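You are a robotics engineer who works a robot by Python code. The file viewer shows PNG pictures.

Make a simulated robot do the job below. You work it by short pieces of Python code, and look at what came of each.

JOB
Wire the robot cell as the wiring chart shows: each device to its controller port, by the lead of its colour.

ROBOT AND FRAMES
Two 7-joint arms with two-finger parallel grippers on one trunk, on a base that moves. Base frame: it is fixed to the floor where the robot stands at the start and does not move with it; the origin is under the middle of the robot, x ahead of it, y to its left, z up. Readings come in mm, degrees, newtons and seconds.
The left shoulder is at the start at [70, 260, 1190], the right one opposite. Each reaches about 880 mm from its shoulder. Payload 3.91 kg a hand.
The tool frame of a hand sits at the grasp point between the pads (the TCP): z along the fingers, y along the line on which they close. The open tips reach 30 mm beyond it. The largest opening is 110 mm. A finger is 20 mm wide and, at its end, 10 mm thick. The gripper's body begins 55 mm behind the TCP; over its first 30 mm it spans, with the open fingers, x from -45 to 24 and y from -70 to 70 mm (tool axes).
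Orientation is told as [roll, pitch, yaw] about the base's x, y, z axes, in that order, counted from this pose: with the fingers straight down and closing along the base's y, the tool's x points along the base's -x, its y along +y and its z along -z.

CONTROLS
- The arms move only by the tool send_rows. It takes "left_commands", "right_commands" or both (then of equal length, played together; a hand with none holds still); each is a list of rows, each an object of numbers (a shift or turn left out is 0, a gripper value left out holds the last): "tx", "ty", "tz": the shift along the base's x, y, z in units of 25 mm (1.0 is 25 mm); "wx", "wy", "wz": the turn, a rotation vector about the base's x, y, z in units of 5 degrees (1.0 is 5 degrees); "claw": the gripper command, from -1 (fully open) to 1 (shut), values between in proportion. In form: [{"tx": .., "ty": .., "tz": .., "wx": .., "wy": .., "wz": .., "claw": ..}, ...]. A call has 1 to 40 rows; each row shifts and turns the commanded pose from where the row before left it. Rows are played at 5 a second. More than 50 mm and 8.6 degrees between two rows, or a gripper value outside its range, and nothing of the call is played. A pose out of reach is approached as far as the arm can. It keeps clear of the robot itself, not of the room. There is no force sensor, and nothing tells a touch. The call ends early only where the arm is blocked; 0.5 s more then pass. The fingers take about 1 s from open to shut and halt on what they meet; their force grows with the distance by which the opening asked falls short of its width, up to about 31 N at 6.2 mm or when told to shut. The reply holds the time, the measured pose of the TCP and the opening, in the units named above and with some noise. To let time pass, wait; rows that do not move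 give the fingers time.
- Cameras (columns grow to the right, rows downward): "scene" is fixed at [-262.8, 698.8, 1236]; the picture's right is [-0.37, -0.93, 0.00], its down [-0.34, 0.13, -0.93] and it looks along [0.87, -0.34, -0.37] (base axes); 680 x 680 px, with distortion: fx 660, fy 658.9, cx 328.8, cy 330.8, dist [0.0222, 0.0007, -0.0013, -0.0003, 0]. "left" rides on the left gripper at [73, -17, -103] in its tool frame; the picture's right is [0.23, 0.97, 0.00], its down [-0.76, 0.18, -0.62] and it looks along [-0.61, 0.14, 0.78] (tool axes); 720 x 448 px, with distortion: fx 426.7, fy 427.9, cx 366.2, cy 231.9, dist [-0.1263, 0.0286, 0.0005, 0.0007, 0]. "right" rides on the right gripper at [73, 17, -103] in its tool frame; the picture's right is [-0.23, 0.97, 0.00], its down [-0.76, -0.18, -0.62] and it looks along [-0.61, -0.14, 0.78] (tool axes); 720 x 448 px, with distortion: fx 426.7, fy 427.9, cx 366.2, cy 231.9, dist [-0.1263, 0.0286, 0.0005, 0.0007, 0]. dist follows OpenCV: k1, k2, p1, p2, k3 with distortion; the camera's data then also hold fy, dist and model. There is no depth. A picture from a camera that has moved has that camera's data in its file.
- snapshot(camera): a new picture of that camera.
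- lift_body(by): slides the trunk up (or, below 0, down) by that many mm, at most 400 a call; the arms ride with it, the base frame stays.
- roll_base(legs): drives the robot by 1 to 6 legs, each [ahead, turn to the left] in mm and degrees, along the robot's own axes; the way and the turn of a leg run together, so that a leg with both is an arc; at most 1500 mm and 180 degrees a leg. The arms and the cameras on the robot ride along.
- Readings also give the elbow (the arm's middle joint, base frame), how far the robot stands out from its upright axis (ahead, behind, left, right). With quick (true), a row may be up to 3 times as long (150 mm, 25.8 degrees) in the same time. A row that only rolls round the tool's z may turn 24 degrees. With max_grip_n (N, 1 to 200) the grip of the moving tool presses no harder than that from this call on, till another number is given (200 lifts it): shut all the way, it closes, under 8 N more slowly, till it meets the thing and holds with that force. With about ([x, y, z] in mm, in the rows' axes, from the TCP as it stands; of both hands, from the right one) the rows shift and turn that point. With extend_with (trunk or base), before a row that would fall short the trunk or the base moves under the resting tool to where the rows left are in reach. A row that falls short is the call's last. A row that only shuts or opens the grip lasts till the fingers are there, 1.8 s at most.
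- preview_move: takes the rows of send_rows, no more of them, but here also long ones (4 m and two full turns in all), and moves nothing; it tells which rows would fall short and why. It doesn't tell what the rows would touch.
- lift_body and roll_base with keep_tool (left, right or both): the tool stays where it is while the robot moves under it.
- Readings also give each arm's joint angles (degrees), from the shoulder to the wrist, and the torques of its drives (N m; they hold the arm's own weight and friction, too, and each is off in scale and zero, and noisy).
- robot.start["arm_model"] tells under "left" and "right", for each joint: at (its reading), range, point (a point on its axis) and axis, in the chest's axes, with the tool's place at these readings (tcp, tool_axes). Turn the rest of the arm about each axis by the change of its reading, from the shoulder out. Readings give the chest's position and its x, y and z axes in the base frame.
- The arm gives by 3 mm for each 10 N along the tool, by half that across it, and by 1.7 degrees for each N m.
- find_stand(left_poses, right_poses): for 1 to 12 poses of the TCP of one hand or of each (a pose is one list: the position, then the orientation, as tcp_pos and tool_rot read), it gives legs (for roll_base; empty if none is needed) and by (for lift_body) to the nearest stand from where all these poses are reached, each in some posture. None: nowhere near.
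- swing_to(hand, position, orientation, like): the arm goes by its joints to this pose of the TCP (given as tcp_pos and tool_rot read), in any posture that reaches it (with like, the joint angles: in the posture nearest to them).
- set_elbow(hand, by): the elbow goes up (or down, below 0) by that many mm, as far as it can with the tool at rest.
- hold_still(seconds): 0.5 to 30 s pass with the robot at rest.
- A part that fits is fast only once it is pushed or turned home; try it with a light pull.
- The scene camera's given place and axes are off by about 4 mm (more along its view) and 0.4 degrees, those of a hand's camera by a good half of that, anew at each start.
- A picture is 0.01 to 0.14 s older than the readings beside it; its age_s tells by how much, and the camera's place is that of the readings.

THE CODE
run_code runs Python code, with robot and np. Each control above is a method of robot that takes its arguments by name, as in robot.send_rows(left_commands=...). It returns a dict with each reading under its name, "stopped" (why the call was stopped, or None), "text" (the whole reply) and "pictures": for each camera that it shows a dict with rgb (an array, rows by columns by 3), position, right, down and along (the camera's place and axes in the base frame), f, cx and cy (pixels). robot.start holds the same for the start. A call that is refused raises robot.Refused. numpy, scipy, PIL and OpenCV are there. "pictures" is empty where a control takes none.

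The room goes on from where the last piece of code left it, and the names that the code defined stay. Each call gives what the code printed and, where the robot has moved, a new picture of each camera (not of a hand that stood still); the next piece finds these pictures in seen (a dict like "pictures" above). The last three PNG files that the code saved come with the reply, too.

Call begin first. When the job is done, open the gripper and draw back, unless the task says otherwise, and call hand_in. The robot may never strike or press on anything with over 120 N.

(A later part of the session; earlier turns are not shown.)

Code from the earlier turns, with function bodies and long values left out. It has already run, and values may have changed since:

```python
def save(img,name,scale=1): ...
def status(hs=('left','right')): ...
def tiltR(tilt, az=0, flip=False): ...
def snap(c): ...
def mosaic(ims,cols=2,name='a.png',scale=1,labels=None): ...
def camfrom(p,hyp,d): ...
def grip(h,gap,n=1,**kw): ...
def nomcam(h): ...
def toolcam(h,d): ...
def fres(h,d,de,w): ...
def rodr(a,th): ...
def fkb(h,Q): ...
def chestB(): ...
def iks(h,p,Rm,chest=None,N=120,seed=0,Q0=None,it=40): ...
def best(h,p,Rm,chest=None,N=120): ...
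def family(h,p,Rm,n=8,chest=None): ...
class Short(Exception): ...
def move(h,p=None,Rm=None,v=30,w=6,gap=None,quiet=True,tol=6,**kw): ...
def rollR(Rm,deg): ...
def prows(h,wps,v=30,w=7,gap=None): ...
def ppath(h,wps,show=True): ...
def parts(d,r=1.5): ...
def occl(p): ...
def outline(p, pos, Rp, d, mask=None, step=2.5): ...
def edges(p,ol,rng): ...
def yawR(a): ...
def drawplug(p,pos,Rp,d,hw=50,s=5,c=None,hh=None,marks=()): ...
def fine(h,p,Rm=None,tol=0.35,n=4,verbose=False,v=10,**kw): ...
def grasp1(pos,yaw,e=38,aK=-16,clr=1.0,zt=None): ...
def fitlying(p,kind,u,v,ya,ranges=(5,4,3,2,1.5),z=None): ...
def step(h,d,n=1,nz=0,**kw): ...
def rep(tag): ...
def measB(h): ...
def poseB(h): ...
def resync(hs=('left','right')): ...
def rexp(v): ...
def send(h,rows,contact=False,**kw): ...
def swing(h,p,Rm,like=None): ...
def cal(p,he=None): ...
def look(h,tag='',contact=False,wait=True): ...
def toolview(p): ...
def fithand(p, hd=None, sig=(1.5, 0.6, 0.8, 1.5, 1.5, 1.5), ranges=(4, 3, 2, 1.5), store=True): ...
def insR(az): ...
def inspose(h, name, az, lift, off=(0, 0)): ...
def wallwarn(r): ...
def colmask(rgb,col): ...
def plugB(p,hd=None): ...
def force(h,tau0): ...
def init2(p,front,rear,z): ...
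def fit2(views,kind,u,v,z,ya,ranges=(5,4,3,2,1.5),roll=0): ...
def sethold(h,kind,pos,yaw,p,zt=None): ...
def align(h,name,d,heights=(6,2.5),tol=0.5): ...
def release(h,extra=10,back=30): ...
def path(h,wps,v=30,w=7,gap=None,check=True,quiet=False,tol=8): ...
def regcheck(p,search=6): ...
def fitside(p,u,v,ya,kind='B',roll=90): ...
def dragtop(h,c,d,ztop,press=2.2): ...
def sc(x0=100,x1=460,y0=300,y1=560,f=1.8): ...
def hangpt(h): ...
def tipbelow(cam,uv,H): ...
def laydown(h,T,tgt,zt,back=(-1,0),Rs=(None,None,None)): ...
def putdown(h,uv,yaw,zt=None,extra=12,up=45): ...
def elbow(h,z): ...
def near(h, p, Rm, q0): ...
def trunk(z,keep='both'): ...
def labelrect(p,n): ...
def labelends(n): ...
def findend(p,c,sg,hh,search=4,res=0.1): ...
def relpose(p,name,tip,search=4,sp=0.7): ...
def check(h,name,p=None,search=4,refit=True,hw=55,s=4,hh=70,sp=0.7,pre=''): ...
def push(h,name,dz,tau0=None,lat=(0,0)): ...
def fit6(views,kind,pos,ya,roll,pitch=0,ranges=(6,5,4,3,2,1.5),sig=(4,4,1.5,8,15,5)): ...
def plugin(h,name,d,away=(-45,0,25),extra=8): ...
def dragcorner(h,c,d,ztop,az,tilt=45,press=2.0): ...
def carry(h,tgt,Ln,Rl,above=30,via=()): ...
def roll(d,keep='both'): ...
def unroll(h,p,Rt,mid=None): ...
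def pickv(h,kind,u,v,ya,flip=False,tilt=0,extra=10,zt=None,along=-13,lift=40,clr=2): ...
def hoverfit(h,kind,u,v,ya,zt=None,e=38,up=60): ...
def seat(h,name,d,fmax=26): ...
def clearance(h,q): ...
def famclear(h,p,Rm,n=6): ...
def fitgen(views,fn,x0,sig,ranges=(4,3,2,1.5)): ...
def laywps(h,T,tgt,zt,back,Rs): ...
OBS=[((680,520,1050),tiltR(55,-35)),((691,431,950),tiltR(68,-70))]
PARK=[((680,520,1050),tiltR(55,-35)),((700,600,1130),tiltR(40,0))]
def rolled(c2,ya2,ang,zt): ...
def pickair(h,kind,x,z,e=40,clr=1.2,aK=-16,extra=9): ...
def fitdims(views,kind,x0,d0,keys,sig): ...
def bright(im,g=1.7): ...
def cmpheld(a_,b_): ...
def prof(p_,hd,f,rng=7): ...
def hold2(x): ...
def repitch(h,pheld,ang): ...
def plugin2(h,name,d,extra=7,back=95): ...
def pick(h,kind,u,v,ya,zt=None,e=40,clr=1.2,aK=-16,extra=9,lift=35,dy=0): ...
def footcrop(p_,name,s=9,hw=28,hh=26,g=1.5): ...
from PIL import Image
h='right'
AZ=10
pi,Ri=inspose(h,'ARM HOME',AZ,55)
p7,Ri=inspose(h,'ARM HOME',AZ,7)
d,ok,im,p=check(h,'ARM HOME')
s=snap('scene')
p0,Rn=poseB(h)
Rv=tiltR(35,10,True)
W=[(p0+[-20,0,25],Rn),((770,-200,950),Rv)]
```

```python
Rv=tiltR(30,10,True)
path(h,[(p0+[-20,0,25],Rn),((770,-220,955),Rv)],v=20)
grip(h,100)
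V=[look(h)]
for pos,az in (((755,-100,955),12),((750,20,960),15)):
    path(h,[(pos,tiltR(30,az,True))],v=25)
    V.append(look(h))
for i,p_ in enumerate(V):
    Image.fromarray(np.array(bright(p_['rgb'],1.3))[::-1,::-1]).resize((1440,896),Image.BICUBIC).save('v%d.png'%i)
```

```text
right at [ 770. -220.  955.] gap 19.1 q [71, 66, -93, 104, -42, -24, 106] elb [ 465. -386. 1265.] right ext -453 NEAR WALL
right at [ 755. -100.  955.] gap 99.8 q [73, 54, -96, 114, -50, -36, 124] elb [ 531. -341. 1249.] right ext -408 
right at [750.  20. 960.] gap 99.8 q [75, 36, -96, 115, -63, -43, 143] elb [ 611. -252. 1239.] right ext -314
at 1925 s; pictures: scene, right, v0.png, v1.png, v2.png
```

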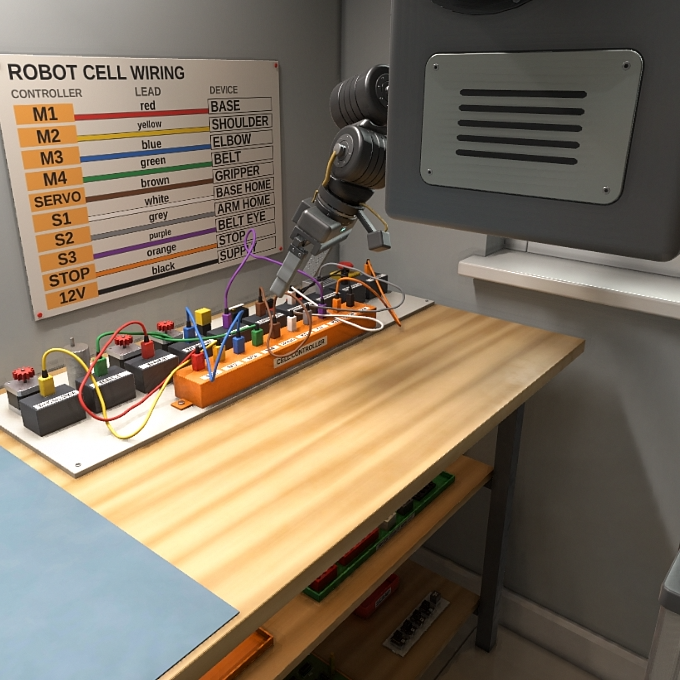

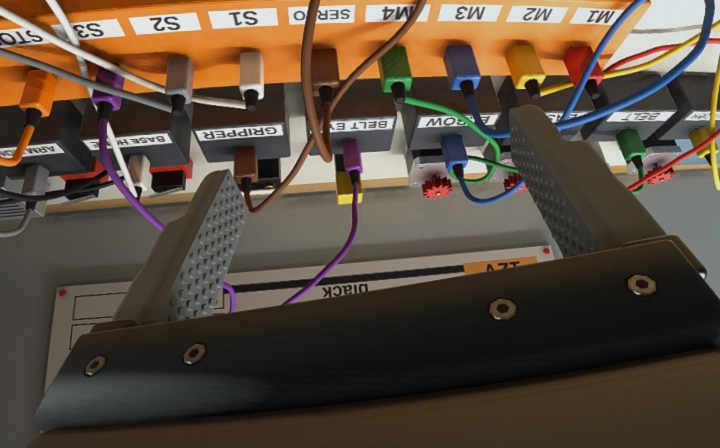

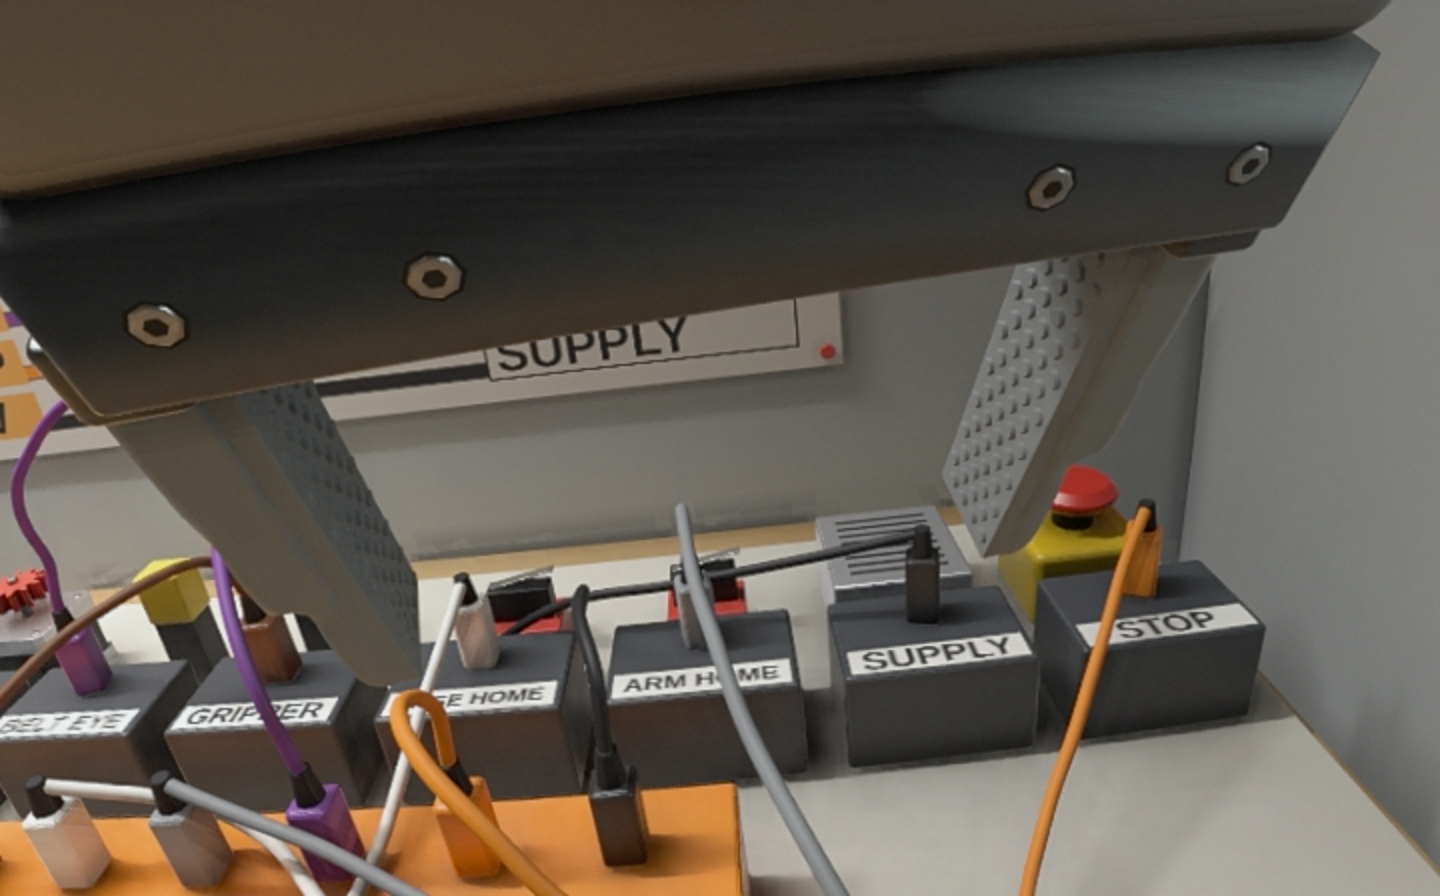

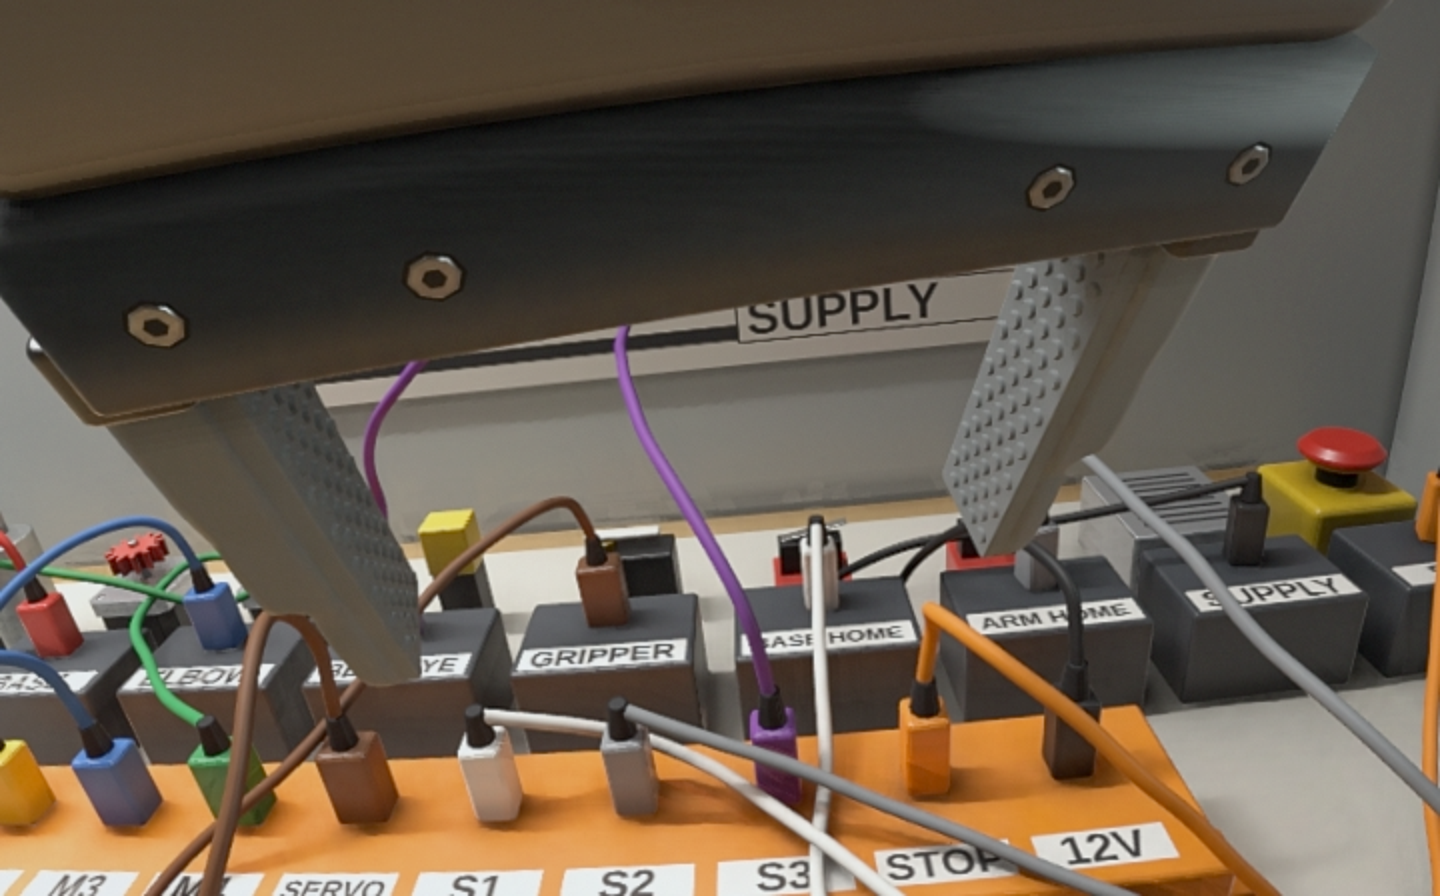

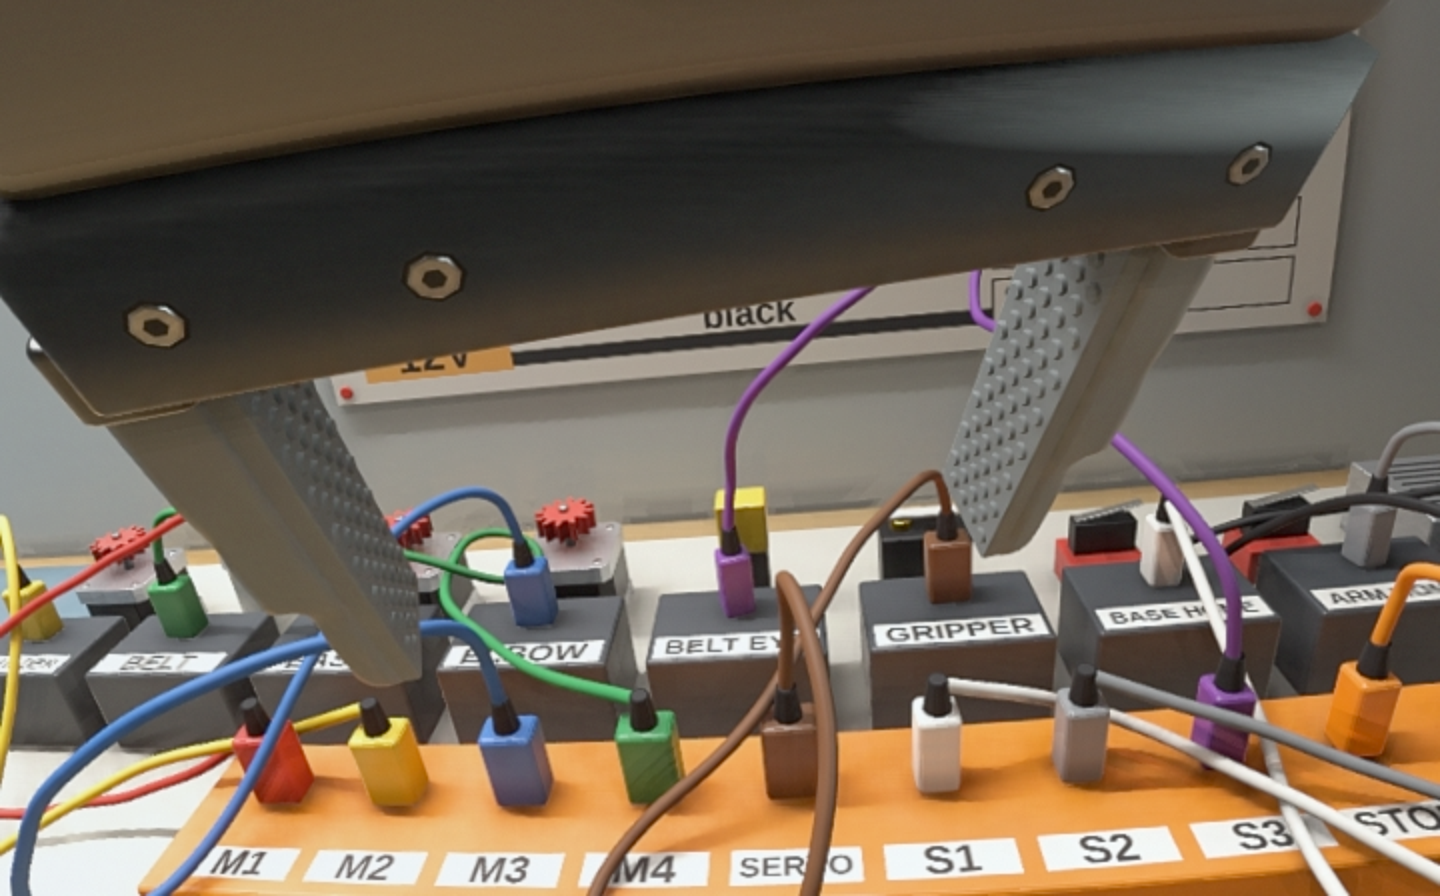

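```python
W=[((750,150,970),tiltR(30,20,True)),((765,280,970),tiltR(30,22,True))]
ppath(h,W)
for w_ in W:
    path(h,[w_],v=25)
    V.append(look(h))
for i,p_ in enumerate(V[3:]):
    Image.fromarray(np.array(bright(p_['rgb'],1.3))[::-1,::-1]).resize((1440,896),Image.BICUBIC).save('v%d.png'%i)
sel={'M1':3,'M2':3,'M3':2,'M4':2,'SERVO':2,'S1':2,'S2':1,'S3':1,'STOP':1,'12V':1,'SHOULDER':4,'BELT':4,'BASE':3,'ELBOW':3,'BELT EYE':2,'GRIPPER':1,'BASE HOME':2,'ARM HOME':2,'SUPPLY':0,'DSTOP':0}
ims=[]
for n_,i in sel.items():
    c_=np.array(footcrop(V[i],n_,s=6,hw=26,hh=26))
    ims.append(c_)
mosaic(ims,cols=5,name='a.png',labels=list(sel))
```

```text
10 every row is in reach
right at [750. 150. 970.] gap 99.8 q [77, 16, -96, 107, -71, -42, 154] elb [ 657. -131. 1235.] right ext -182 
right at [765. 280. 970.] gap 99.8 q [77, -3, -96, 86, -69, -40, 150] elb [ 663.   -5. 1236.] right ext -114
at 1929 s; pictures: scene, right, v0.png, v1.png, a.png
```

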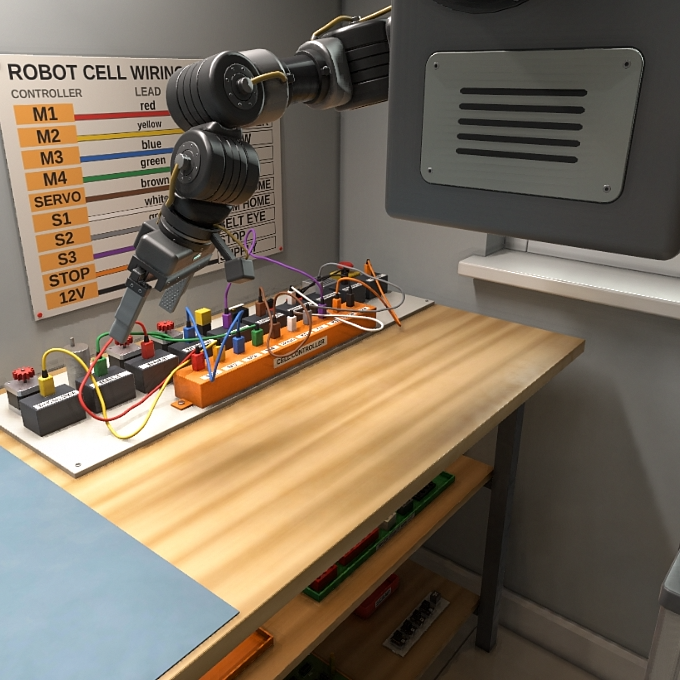

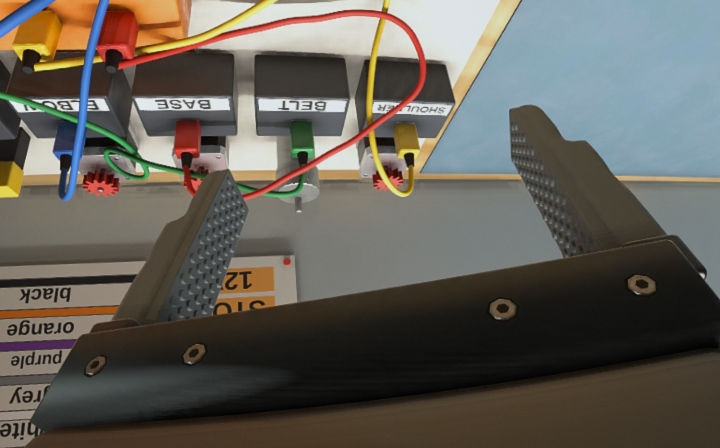

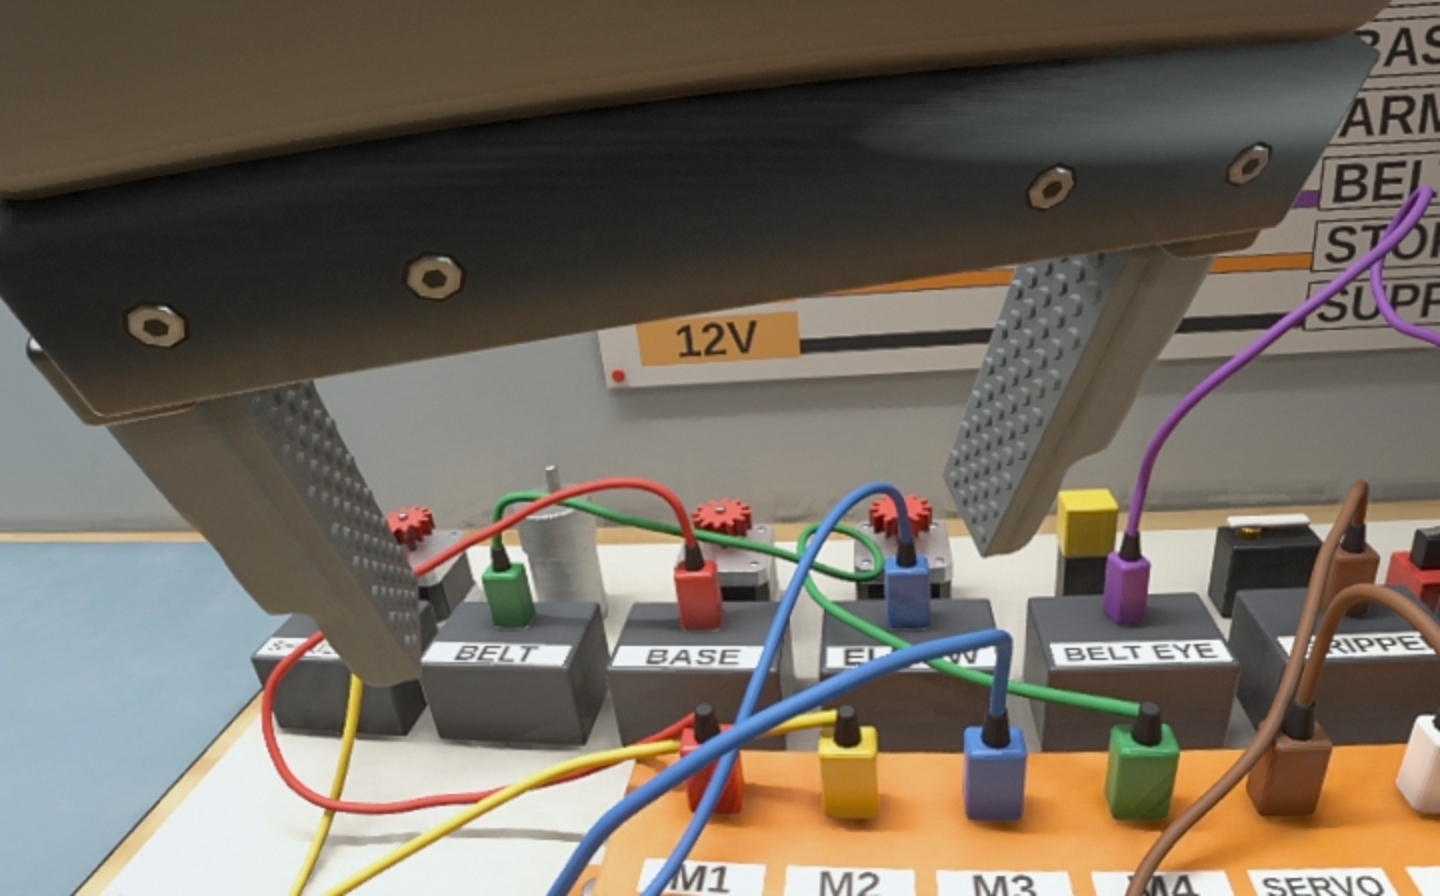

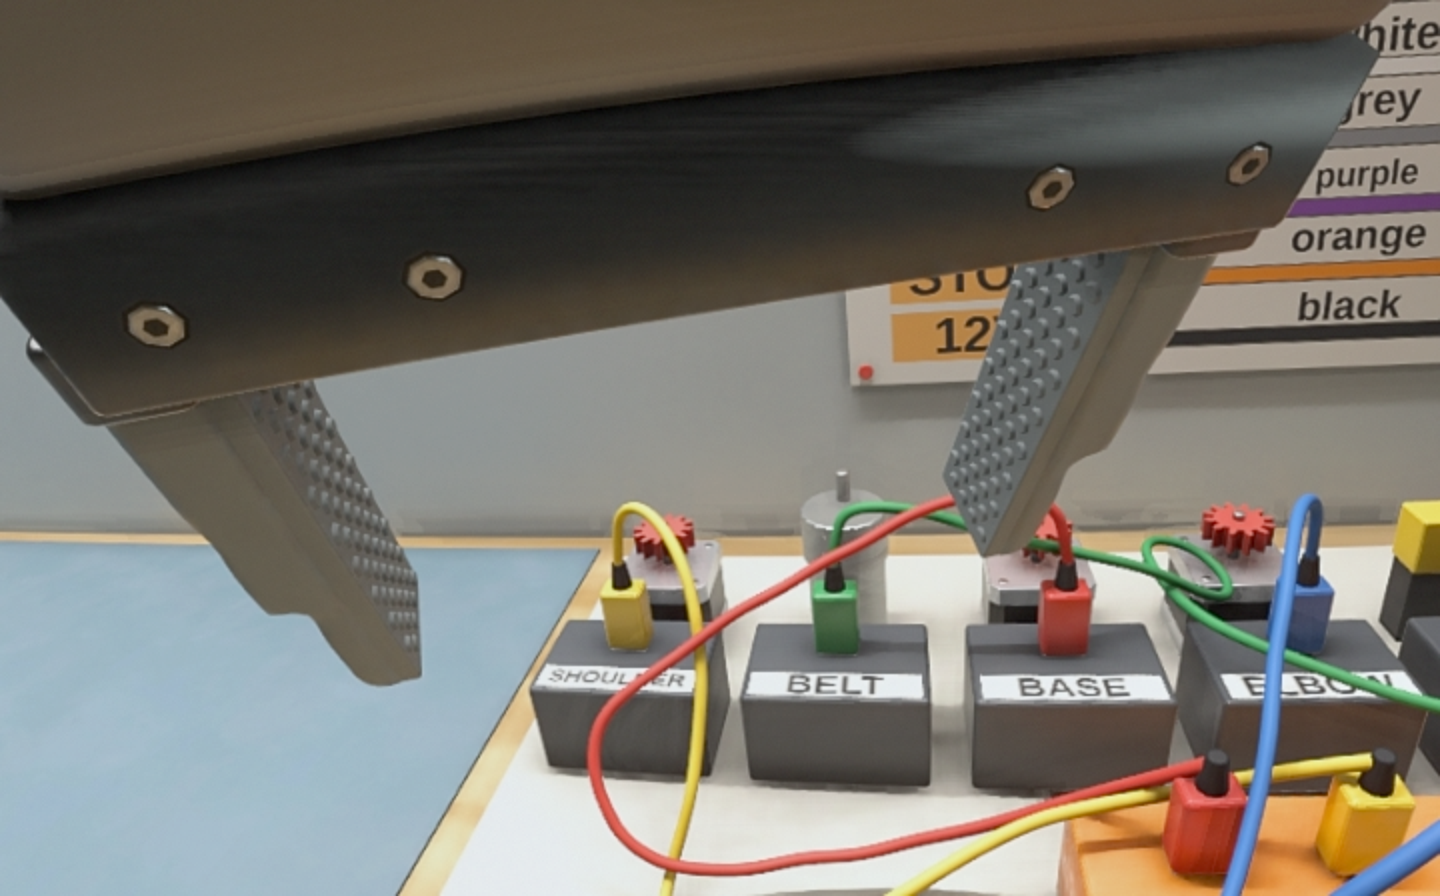

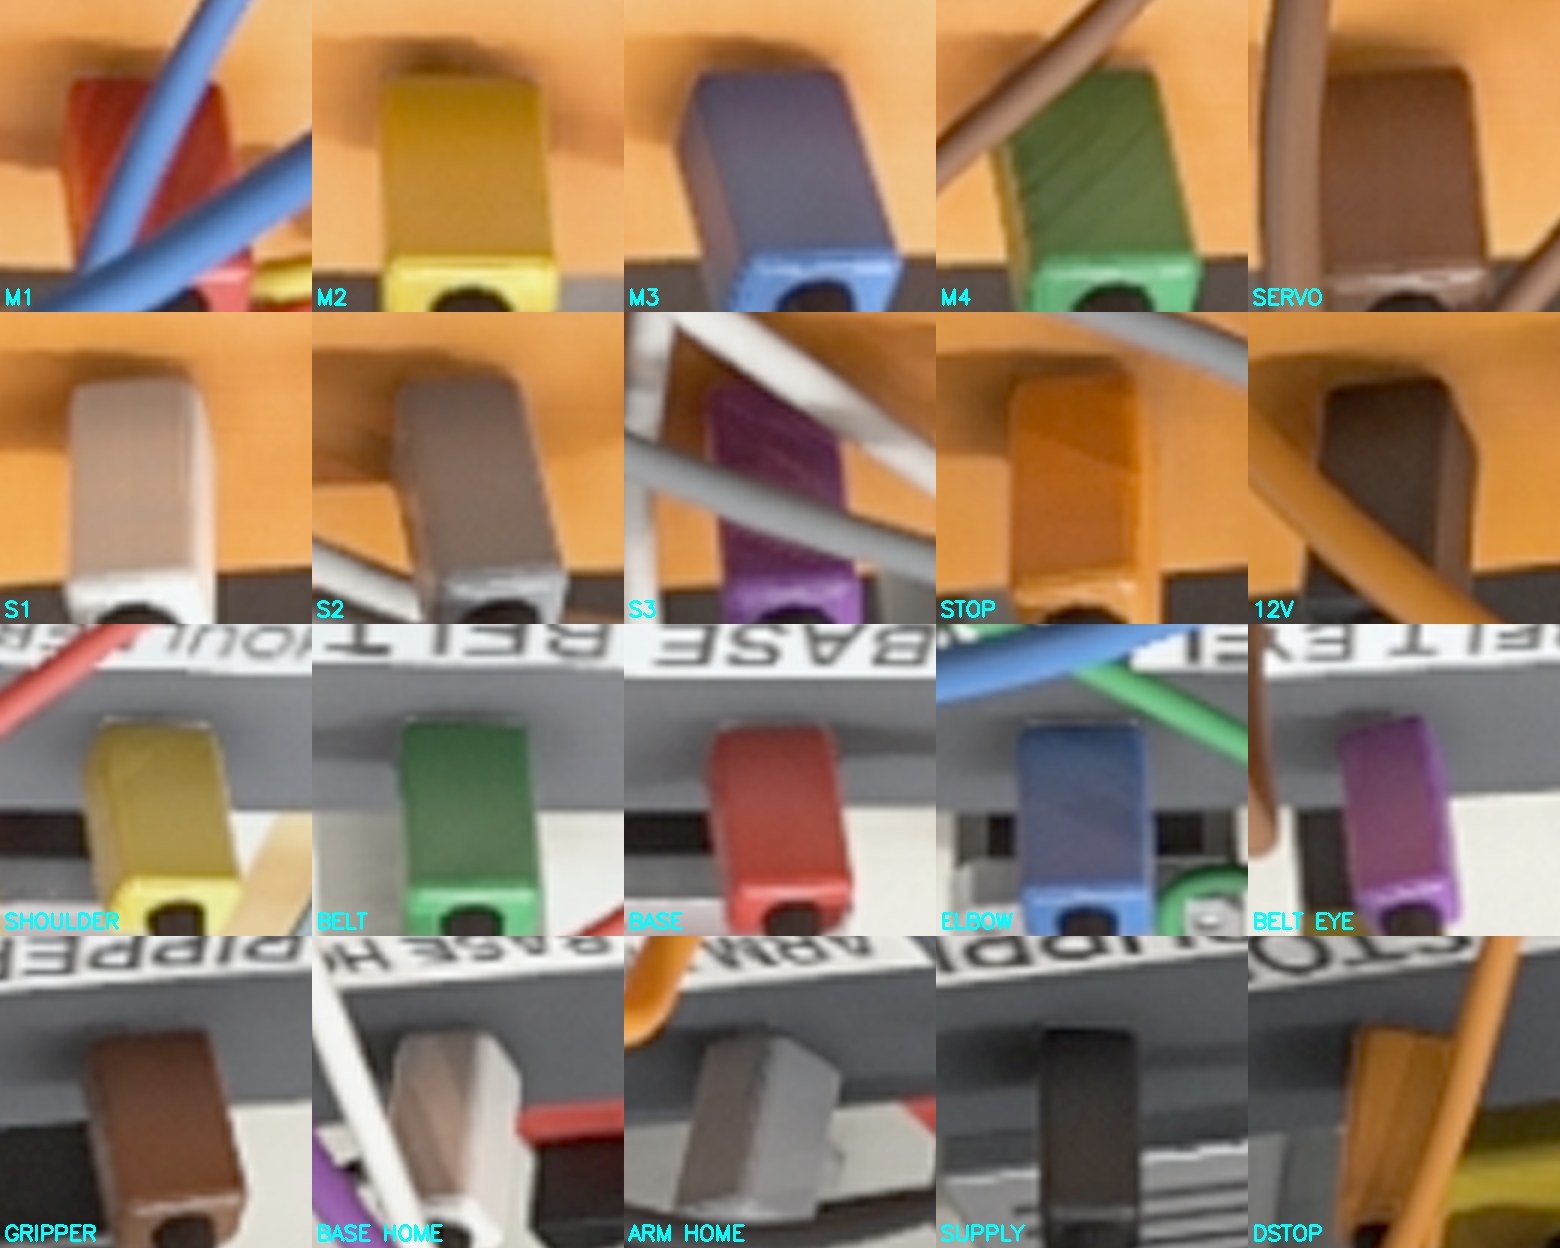

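```python
W=[((740,260,1050),tiltR(30,25,True)),((700,220,1130),tiltR(30,35,True))]
ppath(h,W)
path(h,W,v=25)
grip(h,110)
grip('left',110)
r=robot.hold_still(seconds=3)
status()
s=snap('scene')
Image.fromarray(s['rgb'][40:490,0:450]).resize((1350,1350),Image.BICUBIC).save('b.png')
```

```text
7 every row is in reach
right at [ 700.  220. 1130.] gap 99.8 q [103, 7, -97, 120, -72, -21, 167] elb [ 667.  -72. 1409.] right ext -137 
left B [ 699.74  600.15 1129.74] z [ 0.64 -0.   -0.77] x [ 0.77 -0.    0.64] gap 109.8 q [114.6, 72.6, -116.1, 139.6, -64.8, -33.6, -28.5] elb [ 441.06  817.95 1374.7 ]
right B [ 699.72  219.89 1130.22] z [ 0.41  0.29 -0.87] x [-0.71 -0.5  -0.5 ] gap 110.1 q [102.8, 6.8, -96.9, 119.9, -72.3, -21.0, 166.6] elb [ 667.99  -74.95 1408.9 ]
t 1933.0 base [232.15 208.86] 28.8 chest z 1329.5 out [527.0, 284.0, 685.0, 345.0]
at 1936 s; pictures: scene, right, left, b.png
```

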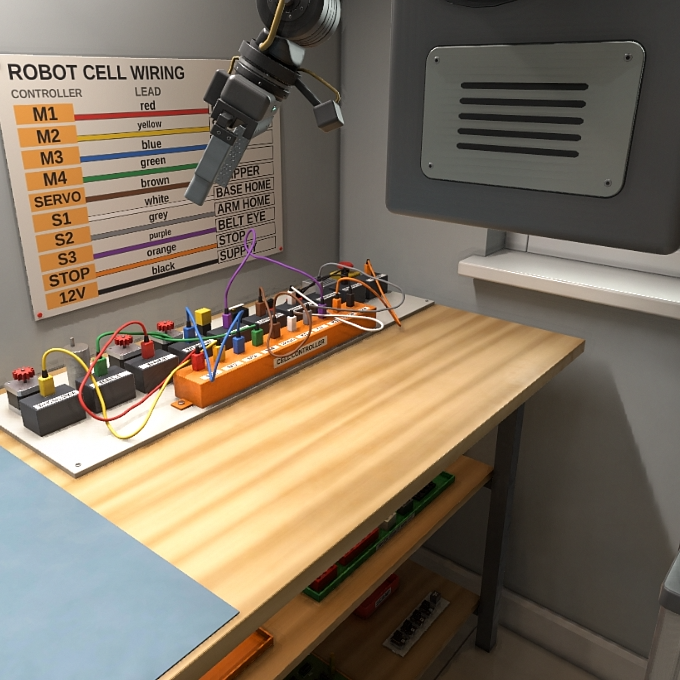

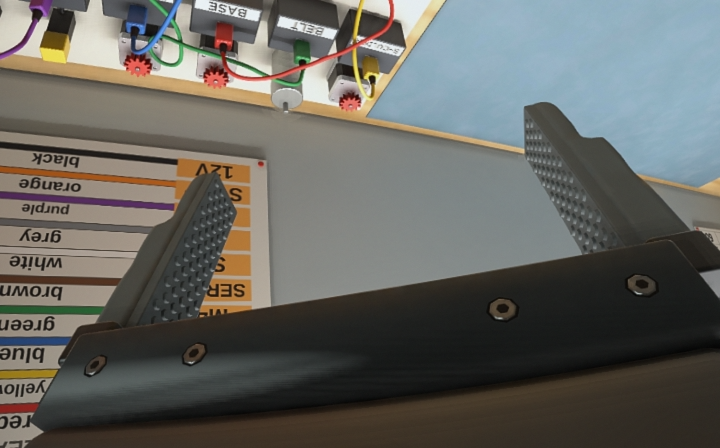

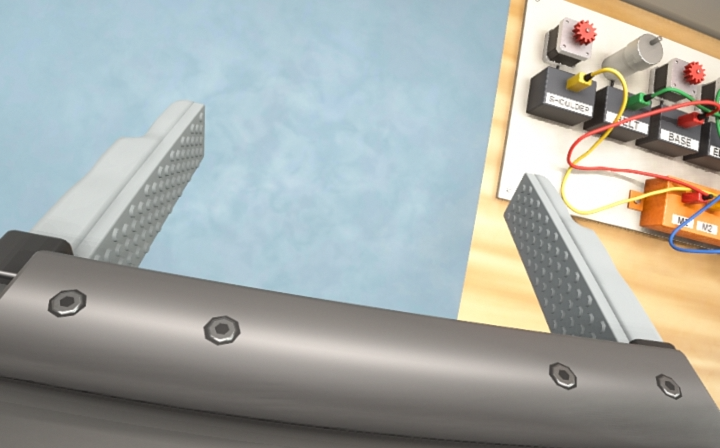

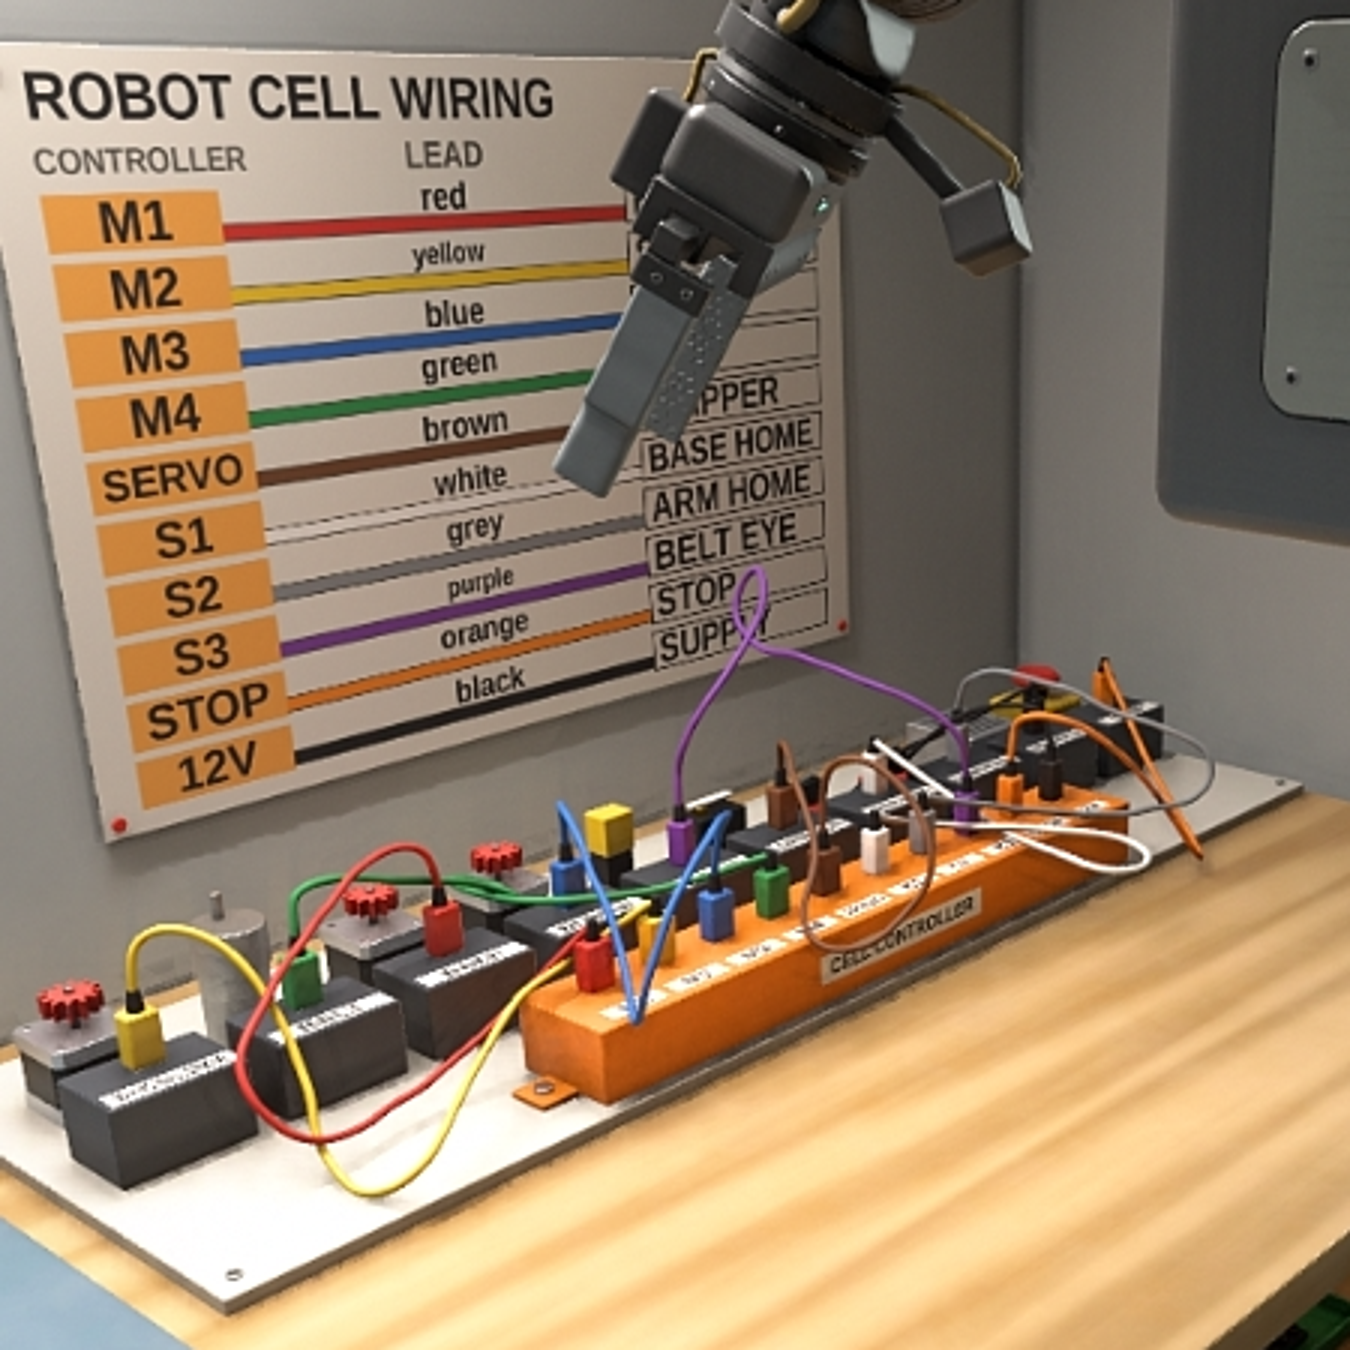

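Request:
hand_in()

```text
Handed in.
```

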